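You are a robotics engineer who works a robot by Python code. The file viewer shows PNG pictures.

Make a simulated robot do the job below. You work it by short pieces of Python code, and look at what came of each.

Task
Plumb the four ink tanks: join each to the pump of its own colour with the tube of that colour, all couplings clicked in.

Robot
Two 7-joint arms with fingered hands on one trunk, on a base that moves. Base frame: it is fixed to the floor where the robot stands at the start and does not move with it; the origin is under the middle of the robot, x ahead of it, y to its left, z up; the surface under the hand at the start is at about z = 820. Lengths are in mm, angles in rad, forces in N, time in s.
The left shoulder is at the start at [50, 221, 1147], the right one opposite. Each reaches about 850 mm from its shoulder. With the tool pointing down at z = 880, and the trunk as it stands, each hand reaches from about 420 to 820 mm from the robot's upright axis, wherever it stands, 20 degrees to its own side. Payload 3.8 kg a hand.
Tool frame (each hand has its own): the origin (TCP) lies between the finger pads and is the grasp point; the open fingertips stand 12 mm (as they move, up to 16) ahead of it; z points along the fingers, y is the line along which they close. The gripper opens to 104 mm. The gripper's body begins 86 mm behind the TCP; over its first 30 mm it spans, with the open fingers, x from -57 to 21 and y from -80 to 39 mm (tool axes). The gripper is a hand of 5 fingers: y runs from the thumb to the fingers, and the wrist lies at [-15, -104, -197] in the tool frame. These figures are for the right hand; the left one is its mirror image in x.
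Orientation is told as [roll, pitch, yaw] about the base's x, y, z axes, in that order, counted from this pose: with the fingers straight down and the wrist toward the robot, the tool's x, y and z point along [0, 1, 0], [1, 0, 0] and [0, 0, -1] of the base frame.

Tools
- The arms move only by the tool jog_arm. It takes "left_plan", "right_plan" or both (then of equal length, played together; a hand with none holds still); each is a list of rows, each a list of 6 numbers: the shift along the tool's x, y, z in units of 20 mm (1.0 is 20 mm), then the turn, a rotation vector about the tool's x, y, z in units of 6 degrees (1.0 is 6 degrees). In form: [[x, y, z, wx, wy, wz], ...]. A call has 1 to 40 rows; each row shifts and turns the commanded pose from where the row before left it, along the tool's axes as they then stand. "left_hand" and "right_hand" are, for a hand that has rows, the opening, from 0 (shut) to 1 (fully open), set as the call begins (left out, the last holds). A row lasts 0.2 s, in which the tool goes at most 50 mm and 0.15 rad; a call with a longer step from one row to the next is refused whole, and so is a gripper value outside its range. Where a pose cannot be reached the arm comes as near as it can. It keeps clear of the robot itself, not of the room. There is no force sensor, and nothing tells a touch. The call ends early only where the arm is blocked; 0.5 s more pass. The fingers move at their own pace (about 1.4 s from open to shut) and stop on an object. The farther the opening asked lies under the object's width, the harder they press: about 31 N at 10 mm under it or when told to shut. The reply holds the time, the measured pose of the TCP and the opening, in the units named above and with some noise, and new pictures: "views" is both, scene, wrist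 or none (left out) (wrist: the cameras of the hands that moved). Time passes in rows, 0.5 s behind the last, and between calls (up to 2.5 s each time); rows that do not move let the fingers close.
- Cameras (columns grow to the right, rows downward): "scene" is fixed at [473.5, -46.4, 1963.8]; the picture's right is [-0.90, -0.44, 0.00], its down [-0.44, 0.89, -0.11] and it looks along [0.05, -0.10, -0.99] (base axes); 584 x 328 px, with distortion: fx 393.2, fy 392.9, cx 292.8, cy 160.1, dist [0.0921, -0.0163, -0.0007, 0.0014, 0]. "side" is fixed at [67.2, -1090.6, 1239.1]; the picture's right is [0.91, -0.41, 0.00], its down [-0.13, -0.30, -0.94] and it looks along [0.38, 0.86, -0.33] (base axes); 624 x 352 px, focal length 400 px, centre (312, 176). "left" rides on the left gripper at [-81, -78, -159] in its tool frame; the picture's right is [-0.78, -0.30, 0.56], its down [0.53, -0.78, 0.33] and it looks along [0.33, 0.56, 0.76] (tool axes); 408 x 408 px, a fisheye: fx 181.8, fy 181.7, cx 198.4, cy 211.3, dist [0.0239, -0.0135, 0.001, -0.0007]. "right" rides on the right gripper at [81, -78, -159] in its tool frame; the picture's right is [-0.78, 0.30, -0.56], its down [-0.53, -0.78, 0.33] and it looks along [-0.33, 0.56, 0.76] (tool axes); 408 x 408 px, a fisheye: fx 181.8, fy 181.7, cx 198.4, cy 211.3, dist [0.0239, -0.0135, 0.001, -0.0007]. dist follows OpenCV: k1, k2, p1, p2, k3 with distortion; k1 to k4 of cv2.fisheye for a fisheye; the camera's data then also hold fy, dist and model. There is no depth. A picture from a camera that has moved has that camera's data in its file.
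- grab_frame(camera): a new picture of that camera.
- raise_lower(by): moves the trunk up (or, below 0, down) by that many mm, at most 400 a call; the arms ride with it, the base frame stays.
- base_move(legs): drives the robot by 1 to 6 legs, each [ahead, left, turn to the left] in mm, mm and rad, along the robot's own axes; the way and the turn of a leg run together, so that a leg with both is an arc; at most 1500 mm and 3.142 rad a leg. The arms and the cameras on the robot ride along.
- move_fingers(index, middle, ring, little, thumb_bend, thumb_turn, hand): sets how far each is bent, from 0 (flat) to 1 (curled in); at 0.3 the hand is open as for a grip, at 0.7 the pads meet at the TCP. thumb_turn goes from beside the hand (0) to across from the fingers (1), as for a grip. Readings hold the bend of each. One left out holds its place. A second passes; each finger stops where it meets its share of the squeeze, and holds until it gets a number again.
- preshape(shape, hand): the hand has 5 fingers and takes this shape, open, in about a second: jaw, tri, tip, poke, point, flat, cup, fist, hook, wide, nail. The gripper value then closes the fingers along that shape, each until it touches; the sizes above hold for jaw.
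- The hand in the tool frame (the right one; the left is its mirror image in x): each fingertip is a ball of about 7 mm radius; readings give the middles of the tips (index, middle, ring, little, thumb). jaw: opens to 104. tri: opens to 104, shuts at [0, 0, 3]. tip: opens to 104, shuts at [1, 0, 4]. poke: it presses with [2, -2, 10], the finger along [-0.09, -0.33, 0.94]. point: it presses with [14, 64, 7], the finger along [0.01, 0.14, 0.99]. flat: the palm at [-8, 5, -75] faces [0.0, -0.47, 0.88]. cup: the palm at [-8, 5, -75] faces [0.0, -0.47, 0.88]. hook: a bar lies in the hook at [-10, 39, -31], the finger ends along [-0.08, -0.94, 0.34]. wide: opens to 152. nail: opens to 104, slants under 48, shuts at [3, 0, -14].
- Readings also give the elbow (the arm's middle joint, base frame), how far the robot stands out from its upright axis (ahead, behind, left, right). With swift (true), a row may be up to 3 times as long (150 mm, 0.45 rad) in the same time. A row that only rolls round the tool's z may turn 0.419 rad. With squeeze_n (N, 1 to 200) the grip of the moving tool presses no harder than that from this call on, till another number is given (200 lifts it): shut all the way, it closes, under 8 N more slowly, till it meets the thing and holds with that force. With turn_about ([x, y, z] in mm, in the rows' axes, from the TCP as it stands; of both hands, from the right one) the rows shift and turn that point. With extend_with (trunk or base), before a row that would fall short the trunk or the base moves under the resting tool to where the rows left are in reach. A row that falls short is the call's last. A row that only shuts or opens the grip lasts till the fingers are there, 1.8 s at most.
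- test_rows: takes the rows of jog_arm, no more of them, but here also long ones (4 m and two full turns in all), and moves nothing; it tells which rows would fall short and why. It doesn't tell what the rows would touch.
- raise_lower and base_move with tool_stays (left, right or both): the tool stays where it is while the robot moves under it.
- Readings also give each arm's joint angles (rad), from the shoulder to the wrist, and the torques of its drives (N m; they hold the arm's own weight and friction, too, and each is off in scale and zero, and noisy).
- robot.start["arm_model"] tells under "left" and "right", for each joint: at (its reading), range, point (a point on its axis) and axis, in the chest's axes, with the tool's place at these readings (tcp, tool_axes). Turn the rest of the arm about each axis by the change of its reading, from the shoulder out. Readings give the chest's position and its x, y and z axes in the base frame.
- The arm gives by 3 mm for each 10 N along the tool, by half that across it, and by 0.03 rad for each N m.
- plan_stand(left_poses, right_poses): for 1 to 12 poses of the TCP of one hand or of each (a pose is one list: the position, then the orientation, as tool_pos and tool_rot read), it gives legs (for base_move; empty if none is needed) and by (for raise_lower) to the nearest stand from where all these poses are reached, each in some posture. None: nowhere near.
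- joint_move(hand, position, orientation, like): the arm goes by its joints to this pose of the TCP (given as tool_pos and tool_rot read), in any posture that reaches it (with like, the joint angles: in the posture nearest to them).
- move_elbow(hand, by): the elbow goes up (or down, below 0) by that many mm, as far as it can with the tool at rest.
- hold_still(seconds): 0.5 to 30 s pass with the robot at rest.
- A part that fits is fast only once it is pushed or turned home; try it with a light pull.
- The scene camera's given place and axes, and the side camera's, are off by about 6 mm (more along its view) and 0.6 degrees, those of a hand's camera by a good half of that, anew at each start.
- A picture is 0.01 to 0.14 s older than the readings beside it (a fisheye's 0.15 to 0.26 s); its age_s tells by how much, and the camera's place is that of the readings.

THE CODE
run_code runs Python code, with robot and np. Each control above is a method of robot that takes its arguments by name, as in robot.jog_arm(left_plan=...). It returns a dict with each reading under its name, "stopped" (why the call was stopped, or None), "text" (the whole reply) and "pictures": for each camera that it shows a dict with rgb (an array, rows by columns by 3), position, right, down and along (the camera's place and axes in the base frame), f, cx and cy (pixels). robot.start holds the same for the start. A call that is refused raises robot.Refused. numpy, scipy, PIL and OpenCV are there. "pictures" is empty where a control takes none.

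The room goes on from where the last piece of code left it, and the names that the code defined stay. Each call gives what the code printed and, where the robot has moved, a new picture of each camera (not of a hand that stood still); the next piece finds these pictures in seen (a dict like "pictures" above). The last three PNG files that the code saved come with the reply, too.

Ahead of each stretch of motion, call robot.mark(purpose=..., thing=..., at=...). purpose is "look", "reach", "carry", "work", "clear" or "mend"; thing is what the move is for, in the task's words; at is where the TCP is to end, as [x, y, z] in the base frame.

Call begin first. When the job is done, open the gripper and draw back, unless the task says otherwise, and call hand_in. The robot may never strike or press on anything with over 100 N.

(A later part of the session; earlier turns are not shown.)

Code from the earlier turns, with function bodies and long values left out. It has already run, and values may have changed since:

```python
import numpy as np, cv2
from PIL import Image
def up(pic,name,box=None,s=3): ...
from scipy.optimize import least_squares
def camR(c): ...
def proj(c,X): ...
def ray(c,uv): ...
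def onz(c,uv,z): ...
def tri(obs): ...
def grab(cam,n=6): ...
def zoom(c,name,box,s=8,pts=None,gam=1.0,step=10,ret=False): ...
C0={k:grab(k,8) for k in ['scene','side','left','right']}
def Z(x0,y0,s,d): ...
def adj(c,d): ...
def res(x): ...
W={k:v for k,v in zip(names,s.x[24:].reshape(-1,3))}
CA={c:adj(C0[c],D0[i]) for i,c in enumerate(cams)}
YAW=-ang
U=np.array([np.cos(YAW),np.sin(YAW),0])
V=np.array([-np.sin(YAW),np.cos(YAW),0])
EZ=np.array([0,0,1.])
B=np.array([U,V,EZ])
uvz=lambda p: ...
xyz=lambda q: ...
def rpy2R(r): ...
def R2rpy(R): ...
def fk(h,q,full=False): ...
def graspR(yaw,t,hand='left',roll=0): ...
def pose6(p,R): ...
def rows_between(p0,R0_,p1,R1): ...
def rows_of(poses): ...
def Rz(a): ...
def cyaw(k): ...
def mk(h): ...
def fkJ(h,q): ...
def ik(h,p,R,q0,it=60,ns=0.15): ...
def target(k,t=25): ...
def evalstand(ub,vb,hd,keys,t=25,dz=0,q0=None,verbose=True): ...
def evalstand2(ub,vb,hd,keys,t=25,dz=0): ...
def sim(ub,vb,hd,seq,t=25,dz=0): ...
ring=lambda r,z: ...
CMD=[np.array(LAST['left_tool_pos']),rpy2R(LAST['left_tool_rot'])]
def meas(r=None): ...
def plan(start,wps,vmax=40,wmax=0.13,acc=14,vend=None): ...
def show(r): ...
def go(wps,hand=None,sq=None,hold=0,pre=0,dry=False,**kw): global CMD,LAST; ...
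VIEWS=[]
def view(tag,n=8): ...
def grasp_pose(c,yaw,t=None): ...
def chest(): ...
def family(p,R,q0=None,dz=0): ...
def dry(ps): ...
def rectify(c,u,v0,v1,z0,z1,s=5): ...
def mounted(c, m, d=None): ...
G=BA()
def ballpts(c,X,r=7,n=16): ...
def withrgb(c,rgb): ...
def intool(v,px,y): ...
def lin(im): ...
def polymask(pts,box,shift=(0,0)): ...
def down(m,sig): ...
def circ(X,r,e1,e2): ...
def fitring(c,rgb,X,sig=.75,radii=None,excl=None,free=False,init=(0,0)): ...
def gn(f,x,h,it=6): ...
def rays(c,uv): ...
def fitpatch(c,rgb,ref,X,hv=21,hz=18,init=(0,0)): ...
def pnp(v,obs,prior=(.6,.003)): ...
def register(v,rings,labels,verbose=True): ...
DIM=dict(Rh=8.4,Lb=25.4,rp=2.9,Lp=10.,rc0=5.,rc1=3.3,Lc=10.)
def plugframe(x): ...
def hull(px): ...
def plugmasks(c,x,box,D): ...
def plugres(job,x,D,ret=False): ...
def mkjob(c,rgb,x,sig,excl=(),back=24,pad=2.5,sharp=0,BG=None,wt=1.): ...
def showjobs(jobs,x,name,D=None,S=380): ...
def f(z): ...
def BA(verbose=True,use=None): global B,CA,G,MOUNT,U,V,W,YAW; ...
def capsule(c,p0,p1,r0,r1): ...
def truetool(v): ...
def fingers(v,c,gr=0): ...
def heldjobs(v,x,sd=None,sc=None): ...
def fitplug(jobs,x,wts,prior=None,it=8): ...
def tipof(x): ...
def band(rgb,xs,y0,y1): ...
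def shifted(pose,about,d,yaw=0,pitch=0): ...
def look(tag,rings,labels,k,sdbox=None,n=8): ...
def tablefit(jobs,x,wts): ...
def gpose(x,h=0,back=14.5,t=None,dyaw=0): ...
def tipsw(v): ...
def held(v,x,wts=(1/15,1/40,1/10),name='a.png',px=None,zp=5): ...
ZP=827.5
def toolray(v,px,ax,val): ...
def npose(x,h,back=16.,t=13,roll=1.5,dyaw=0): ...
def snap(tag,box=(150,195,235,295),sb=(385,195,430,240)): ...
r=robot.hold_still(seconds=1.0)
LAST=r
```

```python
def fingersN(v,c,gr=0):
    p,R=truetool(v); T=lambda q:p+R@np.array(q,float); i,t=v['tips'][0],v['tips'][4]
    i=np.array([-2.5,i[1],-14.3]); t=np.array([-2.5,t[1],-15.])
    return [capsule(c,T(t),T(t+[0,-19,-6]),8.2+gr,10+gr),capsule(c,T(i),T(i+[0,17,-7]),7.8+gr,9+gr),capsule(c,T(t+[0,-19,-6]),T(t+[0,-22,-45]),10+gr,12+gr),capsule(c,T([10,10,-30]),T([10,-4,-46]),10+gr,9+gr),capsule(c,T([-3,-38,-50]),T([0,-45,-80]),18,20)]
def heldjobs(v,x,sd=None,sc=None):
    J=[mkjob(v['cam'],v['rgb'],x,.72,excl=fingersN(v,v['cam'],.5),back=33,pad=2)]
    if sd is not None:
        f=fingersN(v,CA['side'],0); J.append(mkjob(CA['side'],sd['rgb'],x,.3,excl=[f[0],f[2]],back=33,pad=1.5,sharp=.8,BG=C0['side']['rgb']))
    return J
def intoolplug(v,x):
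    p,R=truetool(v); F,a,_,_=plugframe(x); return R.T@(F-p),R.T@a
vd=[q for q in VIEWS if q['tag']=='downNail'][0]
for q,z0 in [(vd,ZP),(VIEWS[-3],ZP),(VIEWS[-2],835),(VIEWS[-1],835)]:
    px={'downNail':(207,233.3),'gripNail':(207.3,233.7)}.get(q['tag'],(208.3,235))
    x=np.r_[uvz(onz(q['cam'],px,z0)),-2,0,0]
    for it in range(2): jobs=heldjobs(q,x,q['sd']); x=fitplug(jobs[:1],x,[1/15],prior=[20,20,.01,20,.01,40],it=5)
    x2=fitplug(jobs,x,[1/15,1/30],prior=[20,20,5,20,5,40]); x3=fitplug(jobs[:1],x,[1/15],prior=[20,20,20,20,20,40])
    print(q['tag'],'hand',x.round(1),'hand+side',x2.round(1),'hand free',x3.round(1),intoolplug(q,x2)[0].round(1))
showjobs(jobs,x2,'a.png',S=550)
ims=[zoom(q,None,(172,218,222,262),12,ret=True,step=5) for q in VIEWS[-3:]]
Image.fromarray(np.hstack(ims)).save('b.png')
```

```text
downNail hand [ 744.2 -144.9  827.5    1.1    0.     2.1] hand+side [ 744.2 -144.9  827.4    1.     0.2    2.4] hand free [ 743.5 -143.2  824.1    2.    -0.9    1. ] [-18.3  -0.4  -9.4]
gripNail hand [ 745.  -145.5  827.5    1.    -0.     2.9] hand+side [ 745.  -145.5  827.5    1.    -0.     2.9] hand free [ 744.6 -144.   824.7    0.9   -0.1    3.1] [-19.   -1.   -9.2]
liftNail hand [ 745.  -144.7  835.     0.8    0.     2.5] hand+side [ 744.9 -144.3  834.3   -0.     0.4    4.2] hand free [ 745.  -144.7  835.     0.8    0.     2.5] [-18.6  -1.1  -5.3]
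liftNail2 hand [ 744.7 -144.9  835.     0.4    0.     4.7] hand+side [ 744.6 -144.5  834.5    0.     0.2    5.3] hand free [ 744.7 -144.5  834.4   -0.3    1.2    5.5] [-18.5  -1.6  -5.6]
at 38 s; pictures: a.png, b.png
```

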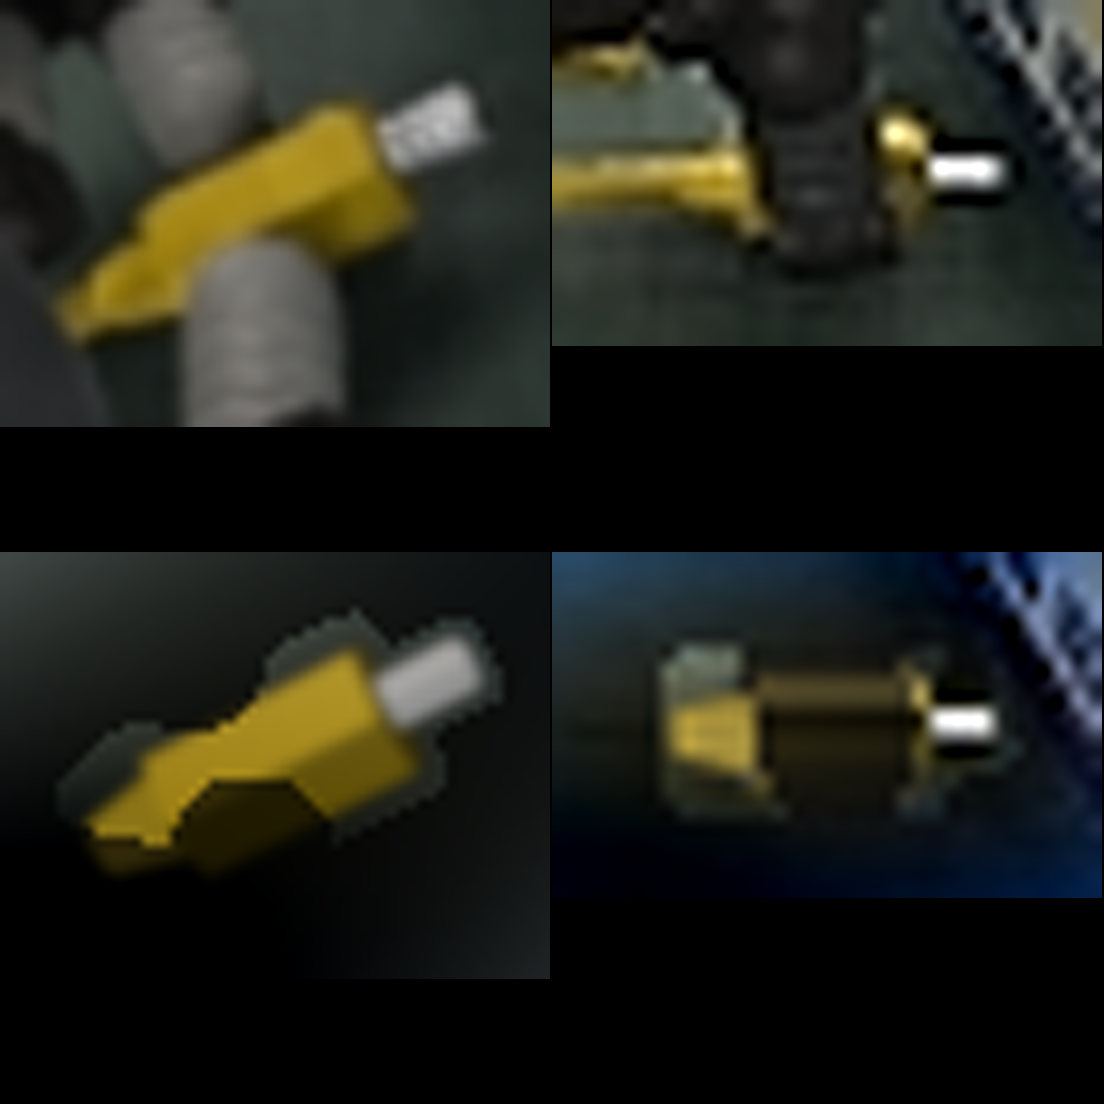

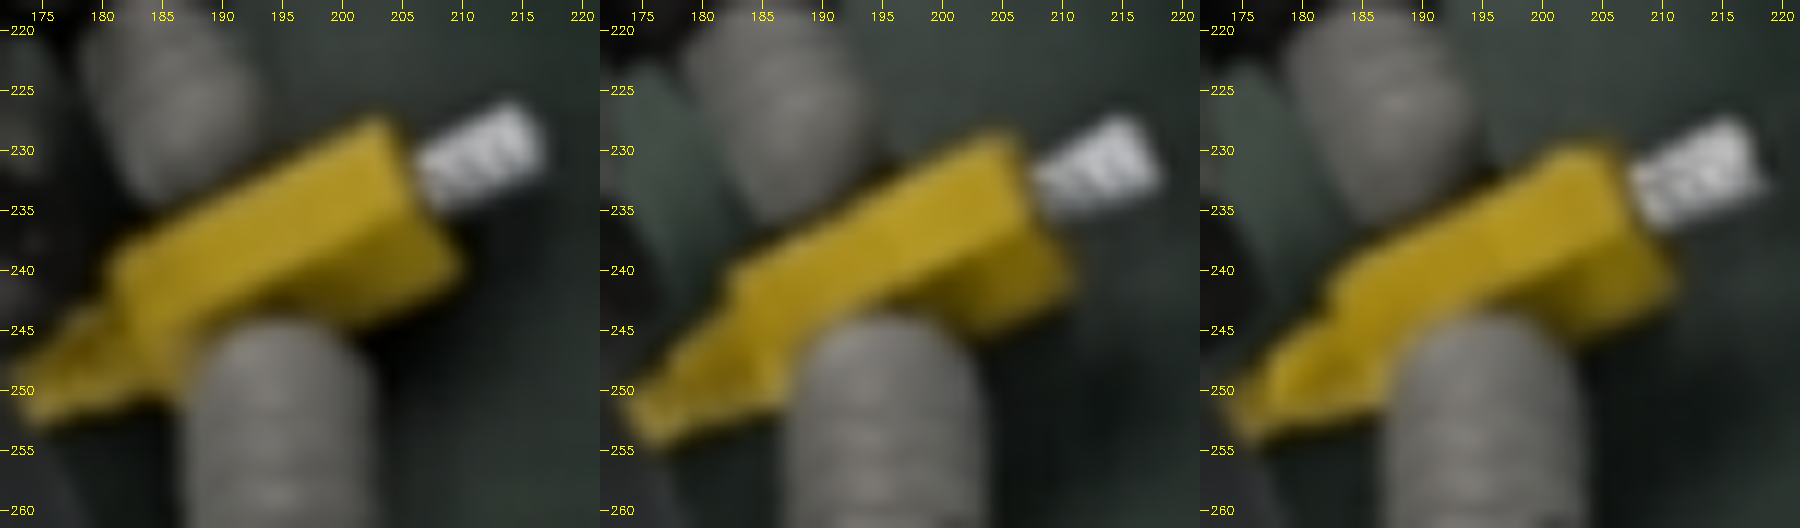

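```python
from scipy.ndimage import map_coordinates
CAP=dict(pu=802.5,pv=uvz(W['pC'])[1],pp=G[4],pz=973.5,ph=4.,pr=12.3)
def capcontour(c,cen,r,h,n=40):
    th=np.linspace(0,2*np.pi,n,endpoint=False); o=np.array(c['position'])
    rad=np.outer(np.cos(th),U)+np.outer(np.sin(th),V); top=cen+r*rad
    facing=np.einsum('ij,ij->i',rad,o-top)/np.linalg.norm(o-top,axis=1)
    return th,facing>0,np.abs(facing)>.12
def cappts(cen,r,h,th,low):
    return cen+r*(np.outer(np.cos(th),U)+np.outer(np.sin(th),V))-np.outer(low*h,EZ)
def capedges(v,c,cen,r,h,rng=3.,chan=None,minc=14):
    th,low,ok=capcontour(c,cen,r,h); P0=proj(c,cappts(cen,r,h,th,low)); P1=proj(c,cappts(cen,r,h,th+.01,low)); mid=proj(c,cen-h/2*EZ)
    t=P1-P0; n=np.c_[t[:,1],-t[:,0]]; n/=np.linalg.norm(n,axis=1)[:,None]; n*=np.sign(np.sum(n*(P0-mid),1))[:,None]
    g=v['rgb'].astype(float).mean(2) if chan is None else chan(v['rgb'].astype(float))
    s=np.arange(-rng-1,rng+1.01,.1); out=[]
    for i in np.where(ok)[0]:
        if np.hypot(*(P0[i]-[198.4,211.3]))>198: continue
        pr=0
        for k in (-.7,0,.7):
            q=P0[i]+np.outer(s,n[i])+k*np.array([-n[i,1],n[i,0]]); pr=pr+map_coordinates(g,[q[:,1],q[:,0]],order=3,prefilter=False)/3
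        d=np.gradient(pr,.1); j=10+np.argmax(d[10:-10])
        if d[j]<minc or j in(10,len(s)-11): continue
        w=np.clip(d[j-8:j+9]-.6*d[j],0,None); off=(s[j-8:j+9]*w).sum()/w.sum()
        out.append((th[i],low[i],*(P0[i]+off*n[i]),*n[i]))
    return np.array(out).reshape(-1,6)
def capcen(C,rack,i): return xyz([C[rack+'u'],C[rack+'v']+i*C[rack+'p'],C[rack+'z']])
CHAN={('p',i):None for i in range(4)}
def capobs(v,C,rack,idx=range(4),rng=3.):
    return {(rack,i):capedges(v,v['cam'],capcen(C,rack,i),C[rack+'r'],C[rack+'h'],rng,CHAN[(rack,i)]) for i in idx}
def capres(c,C,obs):
    out=[np.zeros(0)]
    for (rack,i),e in obs.items():
        if len(e): out.append(np.sum((np.atleast_2d(proj(c,cappts(capcen(C,rack,i),C[rack+'r'],C[rack+'h'],e[:,0],e[:,1])))-e[:,2:4])*e[:,4:6],1))
    return np.concatenate(out)
def ptres(c,obs):
    ks=[k for k in obs if k in W and k[:2]!='mo']
    if not ks: return np.zeros(0)
    return ((np.atleast_2d(proj(c,[W[k] for k in ks]))-np.array([obs[k][:2] for k in ks]))/np.array([[obs[k][2] if len(obs[k])>2 else .35] for k in ks])).ravel()
def calibcaps(vs,rack,rng,idx=range(4)):
    ks=[rack+q for q in 'uvpzhr']
    for v in vs: v['caps']=capobs(v,CAP,rack,idx,rng)
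    def f(x):
        C=dict(CAP); C.update(zip(ks,x[:6])); out=[]
        for v,d in zip(vs,x[6:].reshape(-1,6)):
            c=mounted(v,MOUNT,d); out+=[capres(c,C,v['caps'])/.3,ptres(c,v.get('obs',{})),d[:3]/.6,d[3:]/.002]
        return np.concatenate(out)
    s=least_squares(f,np.r_[[CAP[k] for k in ks],np.ravel([v['dv'] for v in vs])],loss='cauchy',f_scale=1.5,x_scale='jac',max_nfev=12)
    CAP.update(zip(ks,s.x[:6]))
    for v,d in zip(vs,s.x[6:].reshape(-1,6)): v['dv']=d; v['cam']=mounted(v,MOUNT,d)
    print({k:round(float(CAP[k]),2) for k in ks})
vs=[q for q in VIEWS if q['tag'] in ('hovY2','offpY','atY2b','gripY2b','offpYb')]
calibcaps(vs,'p',3); calibcaps(vs,'p',1.5)
vs2=vs+[q for q in VIEWS if q['tag'] in ('nearpY','hovNail','liftNail2')]
calibcaps(vs2,'p',5); calibcaps(vs2,'p',2); calibcaps(vs2,'p',1.5)
for v in vs2: e=capres(v['cam'],CAP,v['caps']); print(v['tag'],len(e),np.median(np.abs(e)).round(2),uvz(v['dv'][:3]).round(2),np.degrees(B@v['dv'][3:]).round(2))
def drawcaps(v,rack,name,box,s=5):
    pts=[]
    for i in range(4):
        cen=capcen(CAP,rack,i); th,low,ok=capcontour(v['cam'],cen,CAP[rack+'r'],CAP[rack+'h']); pts.append(proj(v['cam'],cappts(cen,CAP[rack+'r'],CAP[rack+'h'],th,low)))
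    zoom(v,name,box,s,pts=np.vstack(pts+[proj(v['cam'],[W[k] for k in ('pRF','pRB','tRF','tRB','pLF','tLF')])]),step=20)
drawcaps(VIEWS[-1],'p','a.png',(140,20,400,325)); drawcaps(vs2[-2],'p','b.png',(140,20,400,325))
```

```text
{'pu': 801.07, 'pv': -193.85, 'pp': 52.14, 'pz': 974.25, 'ph': 4.06, 'pr': 10.87}
{'pu': 800.95, 'pv': -193.86, 'pp': 52.1, 'pz': 974.43, 'ph': 4.21, 'pr': 10.7}
{'pu': 801.08, 'pv': -193.96, 'pp': 52.26, 'pz': 974.26, 'ph': 4.08, 'pr': 10.86}
{'pu': 801.06, 'pv': -193.89, 'pp': 52.19, 'pz': 974.24, 'ph': 3.9, 'pr': 10.93}
{'pu': 801.06, 'pv': -193.84, 'pp': 52.17, 'pz': 974.22, 'ph': 3.83, 'pr': 10.95}
hovY2 70 0.31 [-0.62  0.98  1.46] [-0.04  0.06 -0.01]
offpY 121 0.13 [-0.12 -0.53 -0.42] [ 0.04 -0.01 -0.08]
atY2b 67 0.16 [-1.05  2.07  1.5 ] [-0.72 -0.09 -0.25]
gripY2b 70 0.28 [-1.02 -0.49 -0.79] [ 0.13  0.08 -0.06]
offpYb 115 0.18 [-1.01 -0.17 -1.87] [0.23 0.02 0.06]
nearpY 121 0.17 [-0.19 -1.76 -0.79] [ 0.14  0.06 -0.02]
hovNail 88 0.18 [-0.51  0.02 -0.14] [0.24 0.08 0.09]
liftNail2 66 0.2 [-0.18  0.51 -0.86] [-0.03 -0.    0.05]
at 38 s; pictures: a.png, b.png
```

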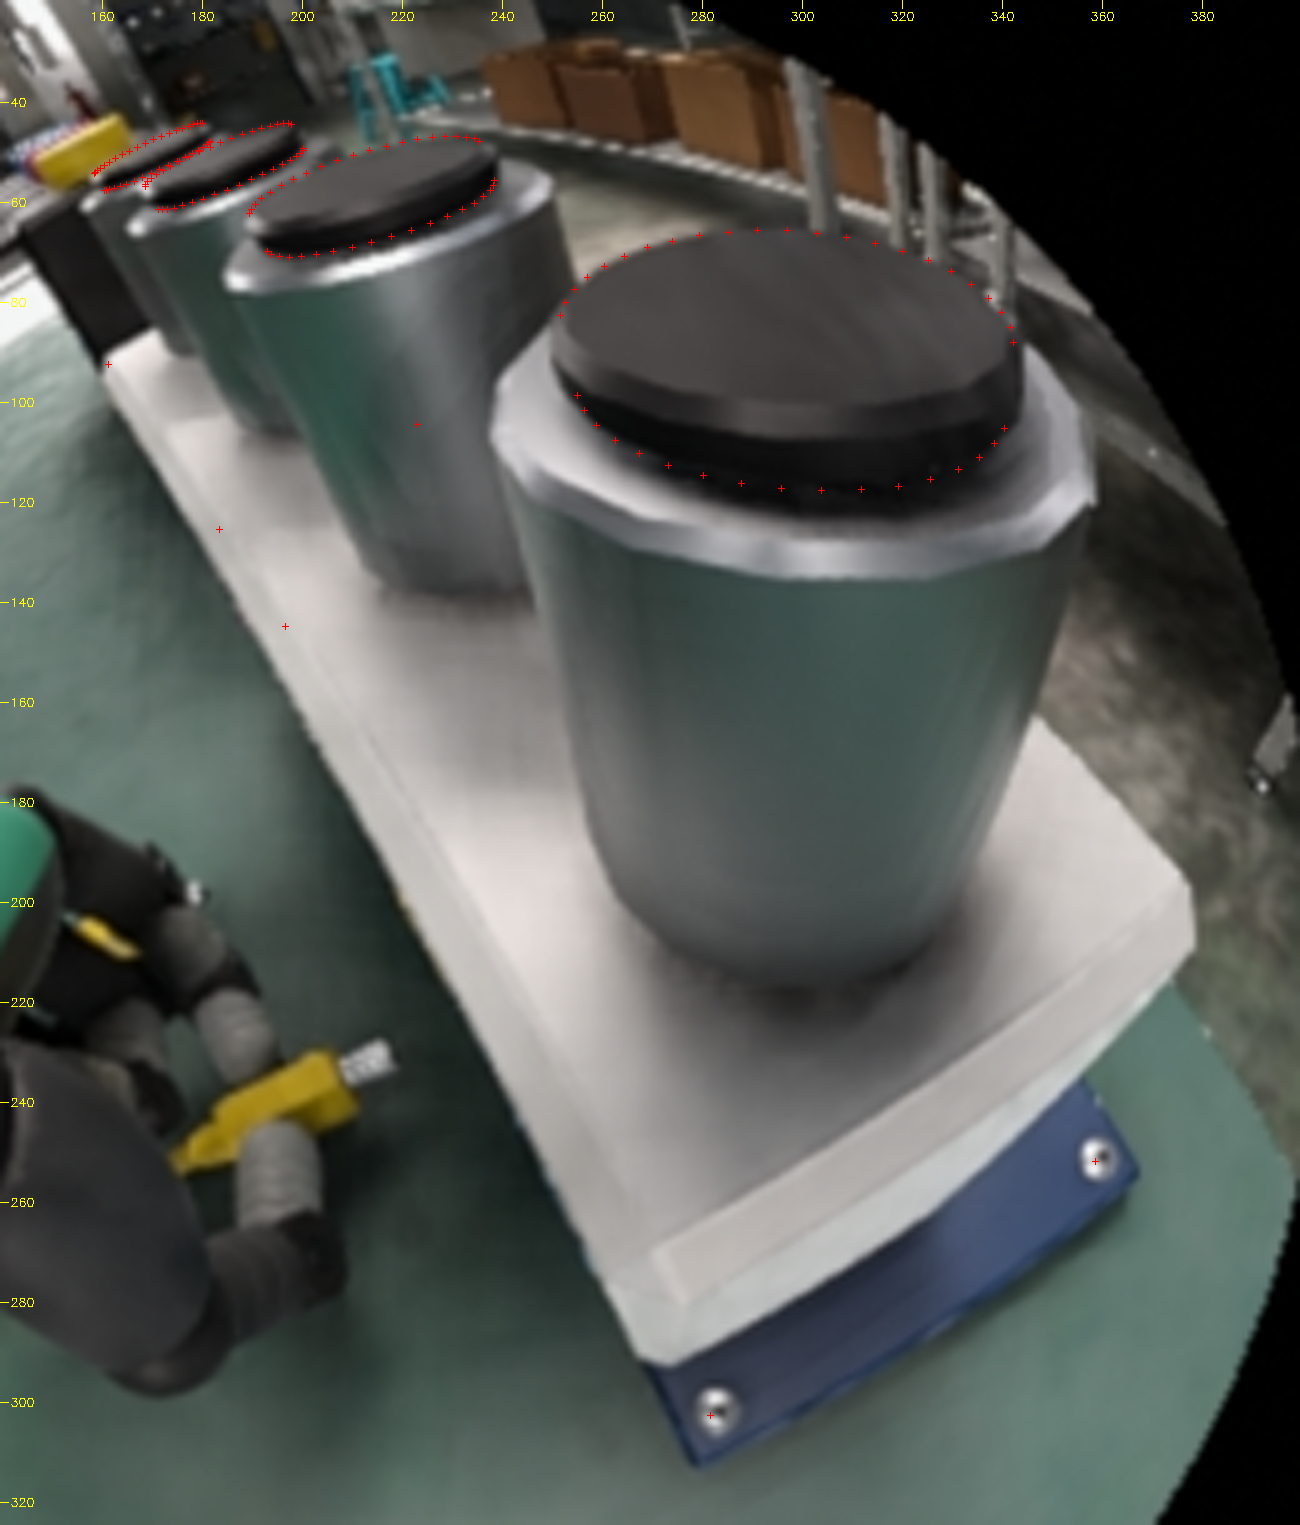

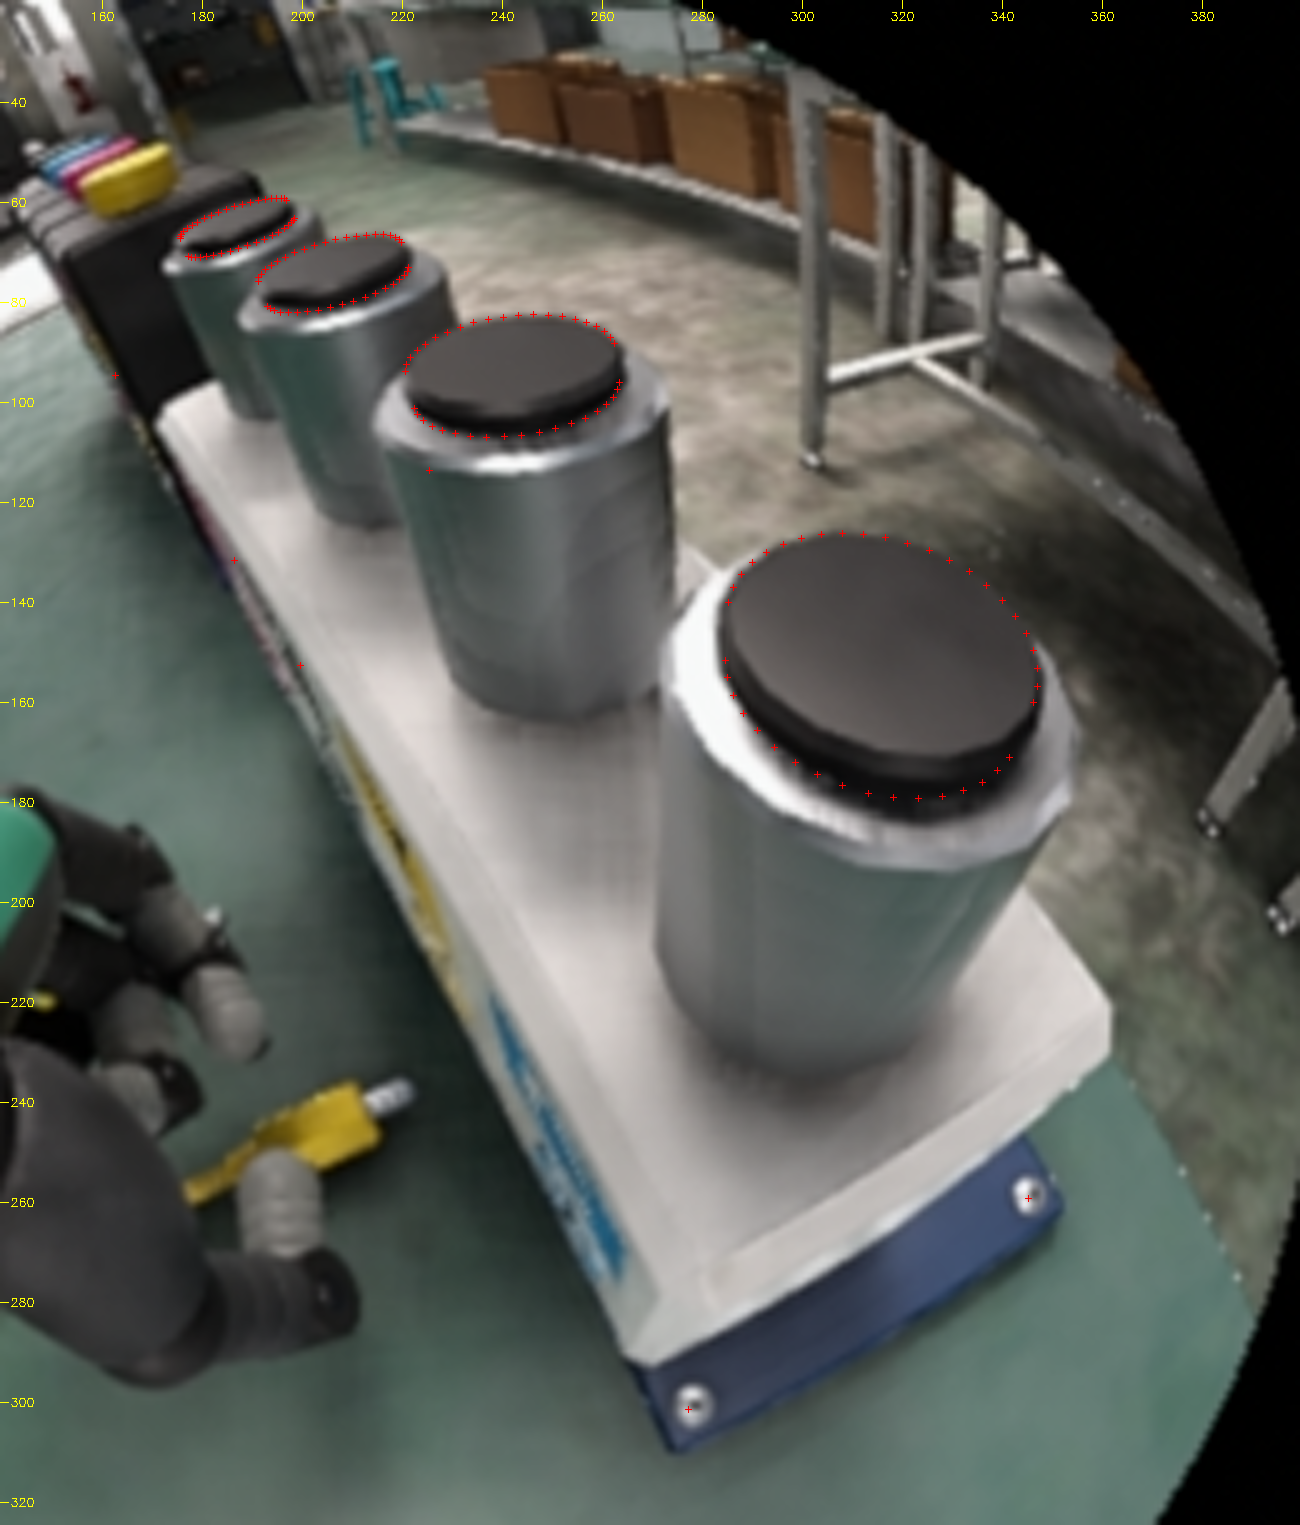

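```python
neglum=lambda im:-im.mean(2)
SCR={k:np.r_[uvz(W[k]),3.6] for k in ('pRF','pRB','tRF','tRB','pLF','pLB','tLF')}
def scrobs(v,ks,rng=2.): return {k:capedges(v,v['cam'],xyz(SCR[k][:3]),SCR[k][3],0,rng,neglum,minc=10) for k in ks}
def scrres(c,S,obs):
    out=[np.zeros(0)]
    for k,e in obs.items():
        if len(e): out.append(np.sum((np.atleast_2d(proj(c,cappts(xyz(S[k][:3]),S[k][3],0,e[:,0],e[:,1])))-e[:,2:4])*e[:,4:6],1))
    return np.concatenate(out)
def ptres(c,obs):
    ks=[k for k in obs if k in W and len(obs[k])>2]
    if not ks: return np.zeros(0)
    return ((np.atleast_2d(proj(c,[W[k] for k in ks]))-np.array([obs[k][:2] for k in ks]))/np.array([[obs[k][2]] for k in ks])).ravel()
def calibtop(vs,rack,scr,rng,idx=range(4)):
    ks=[rack+q for q in 'uvpzhr']; ns=len(scr)
    for v in vs: v['caps']=capobs(v,CAP,rack,idx,rng); v['scr']=scrobs(v,v.get('scrk',scr),min(rng,2))
    S0=np.ravel([SCR[k] for k in scr]); C_0=np.array([CAP[k] for k in ks])
    def f(x):
        C=dict(CAP); C.update(zip(ks,x[:6])); S=dict(SCR); S.update(zip(scr,x[6:6+4*ns].reshape(-1,4))); out=[(x[6:6+4*ns]-S0)/3,(x[:6]-C_0)/3]
        soft=lambda r: r/np.sqrt(1+(r/1.2)**2)
        for v,d in zip(vs,x[6+4*ns:].reshape(-1,6)):
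            c=mounted(v,MOUNT,d); out+=[soft(capres(c,C,v['caps'])/.4)*.5,soft(scrres(c,S,v['scr'])/.4)*.7,ptres(c,v.get('obs',{}))*1.5,d[:3]/.7,d[3:]/.002]
        return np.concatenate(out)
    s=least_squares(f,np.r_[C_0,S0,np.ravel([v['dv'] for v in vs])],x_scale='jac',max_nfev=12)
    CAP.update(zip(ks,s.x[:6])); SCR.update(zip(scr,s.x[6:6+4*ns].reshape(-1,4)))
    for v,d in zip(vs,s.x[6+4*ns:].reshape(-1,6)): v['dv']=d; v['cam']=mounted(v,MOUNT,d)
    print({k:round(float(CAP[k]),2) for k in ks},{k:SCR[k].round(2) for k in scr})
for v in vs2:
    if v.get('obs'): pnp(v,v['obs'])
for rng in (2,2,1.5): calibtop(vs2,'p',['pRF','pRB'],rng)
for v in vs2: print(v['tag'],np.median(np.abs(capres(v['cam'],CAP,v['caps']))).round(2),np.median(np.abs(scrres(v['cam'],SCR,v['scr']))).round(2),uvz(v['dv'][:3]).round(2),np.degrees(B@v['dv'][3:]).round(2))
def regtop(v,rack,scr,idx=range(4),verbose=True):
    v.setdefault('dv',np.zeros(6)); v['cam']=mounted(v,MOUNT,v['dv']); soft=lambda r: r/np.sqrt(1+(r/1.2)**2)
    for rng,sc_ in ((4,1.5),(2.5,.7),(1.5,.4),(1.5,.4)):
        v['caps']=capobs(v,CAP,rack,idx,rng); v['scr']=scrobs(v,scr,min(rng,2.5))
        def f(d):
            c=mounted(v,MOUNT,d); return np.concatenate([soft(capres(c,CAP,v['caps'])/sc_)*.5,soft(scrres(c,SCR,v['scr'])/sc_)*.7,ptres(c,v.get('obs',{}))*1.5,d[:3]/.7,d[3:]/.002])
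        v['dv']=least_squares(f,v['dv'],x_scale=[1,1,1,.003,.003,.003]).x; v['cam']=mounted(v,MOUNT,v['dv'])
    e=capres(v['cam'],CAP,v['caps']); e2=scrres(v['cam'],SCR,v['scr'])
    if verbose: print(v['tag'],'caps',len(e),np.median(np.abs(e)).round(2),'screws',len(e2),np.median(np.abs(e2)).round(2) if len(e2) else None,'dv',uvz(v['dv'][:3]).round(2),np.degrees(B@v['dv'][3:]).round(2),'at tool',uvz(truetool(v)[0]-v['tool'][0]).round(2))
def held(v,x,px=None,name='a.png',side=True):
    if px is not None: x=np.r_[uvz(onz(v['cam'],px,x[2])),x[3:]]
    for it in range(2): jobs=heldjobs(v,x,v['sd']); x=fitplug(jobs[:1],x,[1/15],prior=[20,20,.01,20,.01,40],it=5)
    x2=fitplug(jobs,x,[1/15,1/30],prior=[20,20,5,20,2,40]) if side else x
    print('hand',x.round(1),'hand+side',x2.round(1),'tip',tipof(x2).round(2),'in tool',intoolplug(v,x2)[0].round(2),'rms',[np.sqrt(np.mean(plugres(j,x2,DIM)**2)).round(1) for j in jobs])
    showjobs(jobs,x2,name,S=480); return x2
v=VIEWS[-1]; regtop(v,'p',['pRF','pRB']); xh=held(v,np.r_[744.6,-144.5,834.5,0,0,5]); print('socket',uvz(W['pY']))
```

```text
{'pu': 800.96, 'pv': -193.75, 'pp': 52.08, 'pz': 974.36, 'ph': 3.67, 'pr': 10.98} {'pRF': array([ 779.69, -232.75,  828.08,    3.72]), 'pRB': array([ 863.64, -232.4 ,  828.21,    3.43])}
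{'pu': 800.98, 'pv': -193.73, 'pp': 52.09, 'pz': 974.33, 'ph': 3.64, 'pr': 11.0} {'pRF': array([ 779.64, -232.72,  828.27,    3.76]), 'pRB': array([ 863.93, -232.41,  827.88,    3.46])}
{'pu': 800.97, 'pv': -193.73, 'pp': 52.08, 'pz': 974.33, 'ph': 3.61, 'pr': 11.02} {'pRF': array([ 779.63, -232.72,  828.3 ,    3.76]), 'pRB': array([ 864.  , -232.46,  827.87,    3.51])}
hovY2 0.25 0.12 [-0.8   0.89  0.78] [ 0.01 -0.07  0.01]
offpY 0.17 0.1 [-0.02 -0.08 -0.01] [-0.12  0.05 -0.1 ]
atY2b 0.22 0.15 [-0.34  0.4  -0.24] [ 0.03 -0.05 -0.05]
gripY2b 0.17 0.13 [-1.14 -0.49 -0.62] [ 0.1   0.08 -0.09]
offpYb 0.17 0.11 [-1.09  0.04 -1.49] [0.12 0.04 0.03]
nearpY 0.17 0.12 [-0.62 -1.82 -0.51] [ 0.11 -0.04 -0.06]
hovNail 0.19 0.09 [-0.77  0.14  0.35] [0.06 0.06 0.03]
liftNail2 0.24 0.17 [-0.41  0.29 -0.56] [-0.01  0.07  0.01]
liftNail2 caps 66 0.24 screws 34 0.18 dv [-0.42  0.29 -0.56] [-0.01  0.06  0.01] at tool [-0.62  0.26 -0.52]
hand [ 744.2 -144.6  834.5    0.4    0.     5. ] hand+side [ 744.2 -144.6  834.5    0.2    0.     5.5] tip [ 754.18 -144.54  834.53] in tool [-18.78  -1.87  -6.15] rms [np.float64(9.2), np.float64(23.5)]
socket [ 770.693 -141.415  868.486]
at 38 s; pictures: a.png
```

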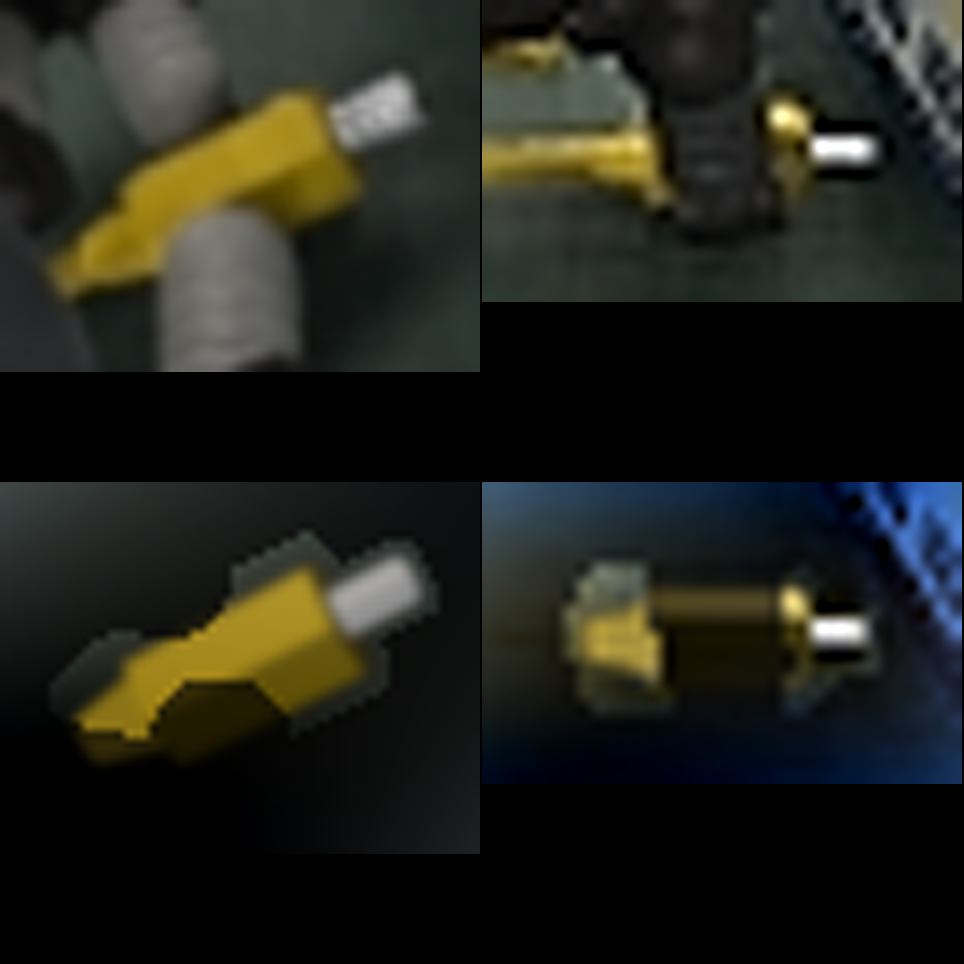

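```python
d=uvz(W['pY'])-tipof(xh)-[8.5,0,0]; tip=xyz(tipof(xh))
print(dry([shifted(CMD,tip,d+[20,0,0])]))
r=go([shifted(CMD,tip,[d[0]*.3,d[1]*.6,d[2]*.7]),shifted(CMD,tip,d)],vmax=9,acc=5,hold=1)
def snap(tag,k=None,box=(160,205,240,270),sb=None):
    v=view(tag); v['sd']=grab('side',3); v['dv']=np.zeros(6); v['cam']=mounted(v,MOUNT); print(tipsw(v),LAST['left_bend']); return v
def pic(v,k,name='b.png',box=(165,205,235,270)):
    s=proj(CA['side'],W[k]).astype(int)
    a1=zoom(v,None,box,14,ret=True,gam=.8,pts=proj(v['cam'],[W[k]]),step=5)
    a2=zoom(v['sd'],None,(s[0]-27,s[1]-18,s[0]+8,s[1]+17),26,ret=True,gam=.8,step=5,pts=proj(CA['side'],W[k]))
    Image.fromarray(np.hstack([a1,a2])).save(name)
v=snap('offpYc'); regtop(v,'p',['pRF','pRB']); pic(v,'pY'); xh=held(v,xh+np.r_[d,0,0,0]); print('tip-socket',tipof(xh)-uvz(W['pY']))
```

```text
row 1 (row 1: the arm is stretched; short by 12.0 mm and 0.0 rad; the last pose is in reach with the trunk moved by -150.0 mm; with extend_with the ro
t 39.7 stop None | uvz [ 735.3 -139.9  859.7] meas-cmd [-1.2 -0.5 -0.7] [-0.12  0.11 -0.06] gap 9.0 idx [-4.4, 11.1, -13.9] thb [-3.7, -13.7, -14.7]
   q [1.501, -0.075, -1.47, 0.581, 0.681, -1.651, 2.201] tq [18.6, -1.32, 1.89, -0.25, -0.81, -0.14, 0.22] elbow [ 386.  -94. 1088.] chest [-45.7, -295.0, 1152.7]
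(array([ 736.8, -129.2,  874.5]), array([ 735.1, -154. ,  874.5])) [0.74, 0.99, 1.0, 1.0, 0.5, 1.0]
offpYc caps 83 0.15 screws 30 0.16 dv [-1.09  0.41 -0.35] [0.06 0.1  0.03] at tool [-1.41  0.56 -0.18]
hand [ 751.7 -143.6  868.5   -2.7    0.    11.7] hand+side [ 751.8 -143.7  868.6   -3.     0.5   11.6] tip [ 761.76 -144.19  868.69] in tool [-19.63  -3.45  -4.95] rms [np.float64(13.1), np.float64(22.0)]
tip-socket [-8.937 -2.774  0.205]
at 40 s; pictures: scene, left, side, b.png, a.png
```

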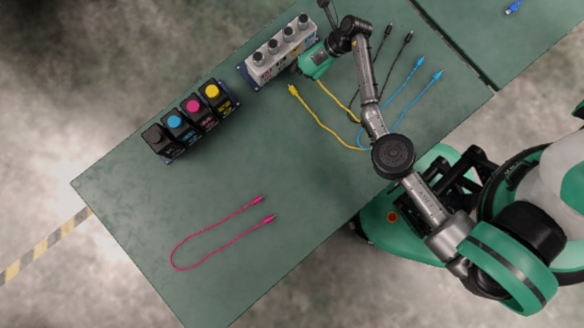

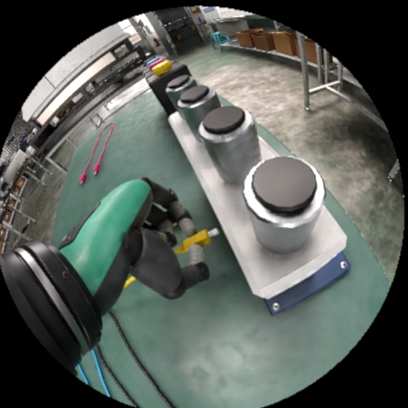

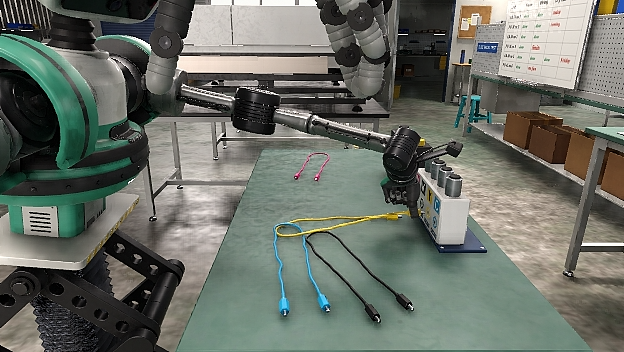

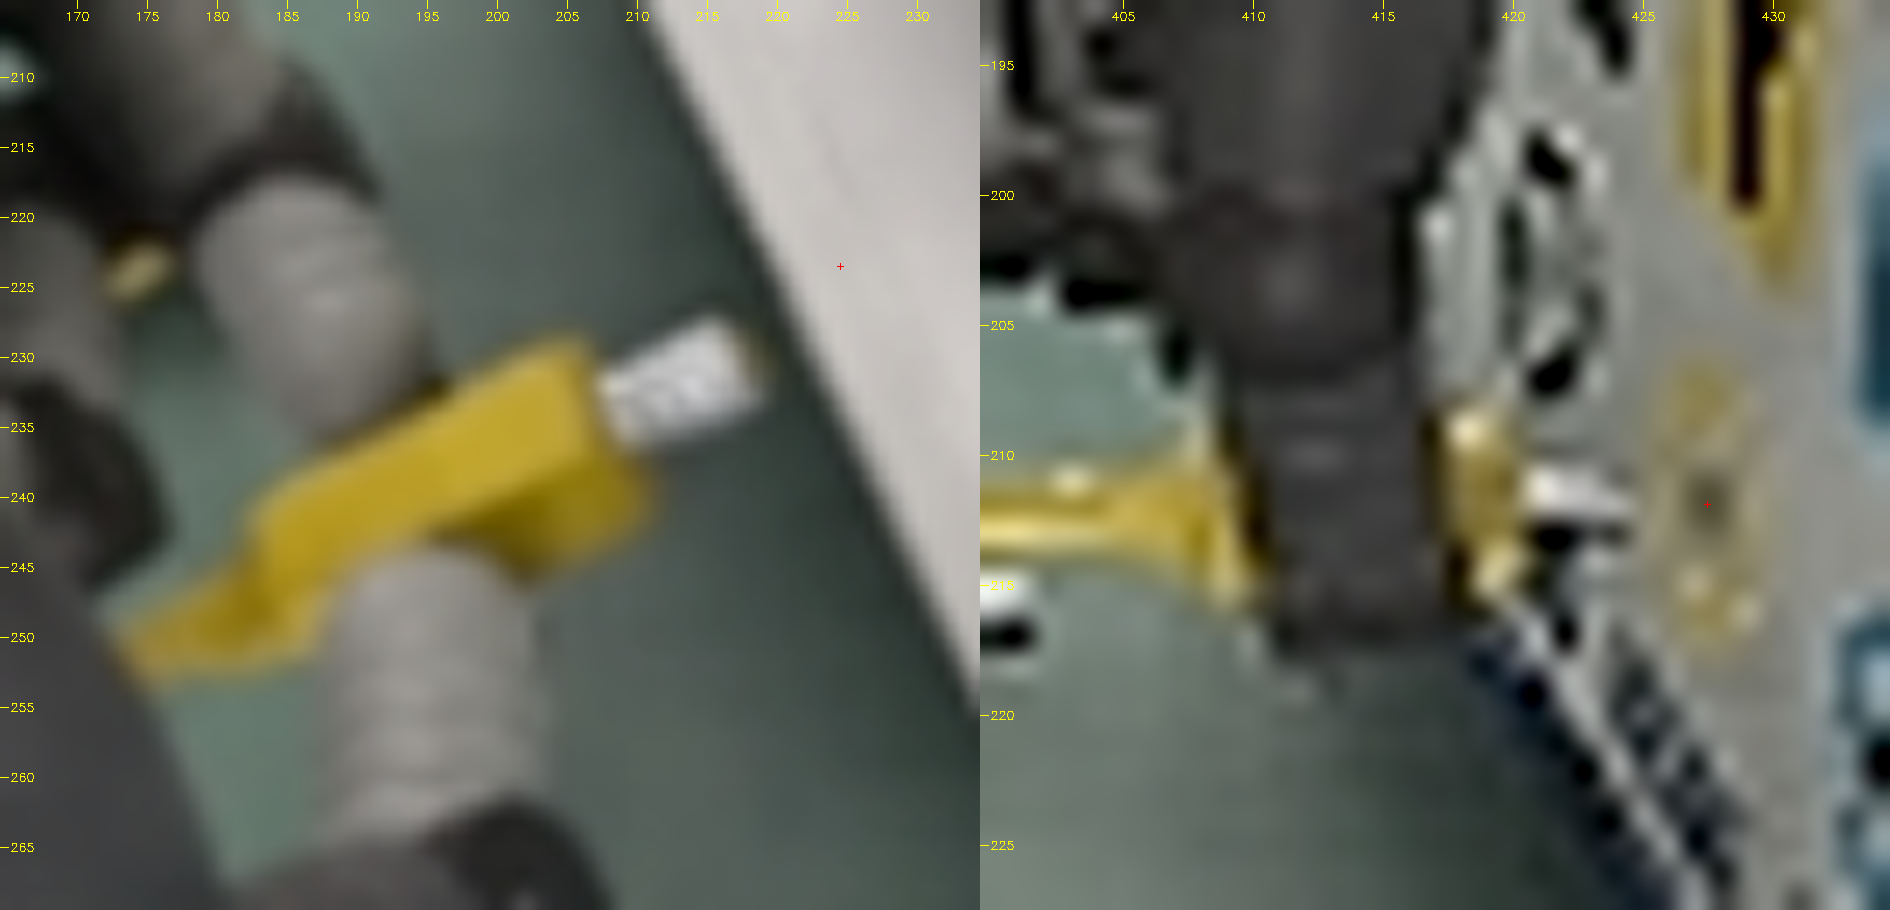

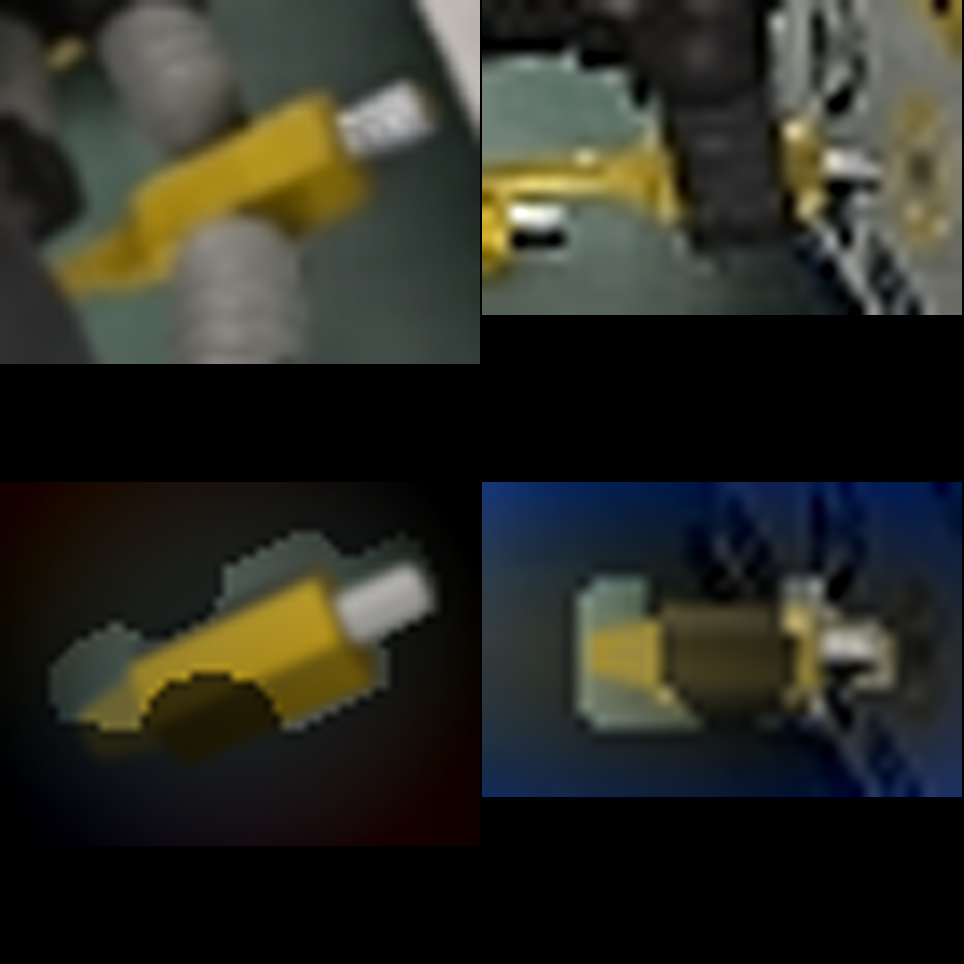

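```python
def plugres(job,x,D,ret=False):
    c,box,w,I=job['c'],job['box'],job['w'],job['I']; yy,xx=np.mgrid[0:I.shape[0],0:I.shape[1]]; xx=(xx-xx.mean())/15; yy=(yy-yy.mean())/15
    M=plugmasks(c,x,box,D); sig=job['sig']; k=job.get('sharp',0)
    Ms=[down(m,sig) for m in M]
    if k: Ms=[m*(1+k)-k*cv2.GaussianBlur(m,(0,0),1.0) for m in Ms]
    bg=1-sum(Ms); body=sum(Ms[:7])+Ms[9]; col=job['col']; one=np.ones(3); cols=[];pri=[];lam=[]
    def add(m,cv,p=0,l=1e-3): cols.append(m[...,None]*cv); pri.append(p); lam.append(l)
    bgs=[bg,bg*xx,bg*yy,bg*xx*yy,bg*xx*xx,bg*yy*yy]
    for m in bgs[:3]:
        for e in np.eye(3): add(m,e)
    for m in bgs[3:]: add(m,one)
    if job.get('BG') is not None: cols.append(bg[...,None]*(job['BG']-job['BG'].mean((0,1)))/50); pri.append(0); lam.append(1e-3)
    n=np.linalg.norm(col)
    for m in Ms[:7]+[Ms[9]]: add(m,col/n,n,.25); add(m,one/1.73,0,1.0)
    for e in np.eye(3): add(body,e,0,1.)
    add(body*xx,col/n); add(body*yy,col/n)
    add(Ms[7],one); add(Ms[8],one)
    A=np.stack(cols,-1); Aw=A[w].reshape(-1,len(cols)); lam=np.array(lam); pri=np.array(pri)
    co=np.linalg.solve(Aw.T@Aw+np.diag(lam),Aw.T@I[w].ravel()+lam*pri); out=A@co
    return out if ret else np.r_[(out-I)[w].ravel(),np.sqrt(lam)*(co-pri)]
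v=VIEWS[-1]; v0=VIEWS[-2]
x0=held(v0,np.r_[744.2,-144.6,834.5,0,0,5],name='b.png')
xh=held(v,np.r_[751.7,-141.5,868.5,0,0,5]); print('tip-socket',tipof(xh)-uvz(W['pY']))
bp=np.array(LAST['robot x, y, heading']); print('base',uvz([bp[0],bp[1],0]),np.degrees(bp[2]-YAW))
def simN(ub,vb,hd,seq):
    b=xyz([ub,vb,0]); Rb=Rz(YAW+np.radians(hd)); b0=np.array([bp[0],bp[1],0]); T=Rz(bp[2])@Rb.T; ps=[]
    for k in seq:
        if isinstance(k,str): x=np.r_[uvz(W[k])+[5,0,4],0]; L=[npose(x-[50,0,0,0],0),npose(x,0),npose(x-[30,0,-40,0],0)]
        else: L=[npose(k,40),npose(k,1),npose(k,40)]
        ps+=[(b0+T@(p-b),T@R) for p,R in L]
    return dry(ps)
Y1=np.r_[725,-68,ZP,-3]; M1=np.r_[524,200,ZP,-100]; M2=np.r_[461,212,ZP,-100]; K1=np.r_[667,-421,ZP,-66]; K2=np.r_[609,-450,ZP,-70]; C1=np.r_[530,-425,ZP,-75]; C2=np.r_[462,-440,ZP,-80]
for st in [(68,-255,-15),(68,-245,-22),(80,-255,-15)]:
    print(st,[simN(*st,s) for s in (['pY',Y1,'tY',M1,'pM',M2,'tM'],['tM',K1,'pK',K2,'tK'],['tK',C1,'pC',C2,'tC'])])
```

```text
hand [ 744.1 -144.6  834.5    0.5    0.     5. ] hand+side [ 744.2 -144.6  834.5    0.1    0.3    4.9] tip [ 754.19 -144.6   834.55] in tool [-18.78  -1.91  -6.11] rms [np.float64(9.6), np.float64(22.0)]
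hand [ 751.7 -143.8  868.5   -1.7   -0.     9.1] hand+side [ 751.8 -143.8  868.5   -2.4    1.7    8.7] tip [ 761.79 -144.22  868.82] in tool [-19.65  -3.58  -4.87] rms [np.float64(13.4), np.float64(21.4)]
tip-socket [-8.898 -2.803  0.336]
base [  66.081 -291.005    0.   ] 4.45908221790528
(68, -255, -15) ['ok', 'ok', 'ok']
(68, -245, -22) ['ok', 'ok', 'ok']
(80, -255, -15) ['ok', 'ok', 'ok']
at 40 s; pictures: scene, side, b.png, a.png
```

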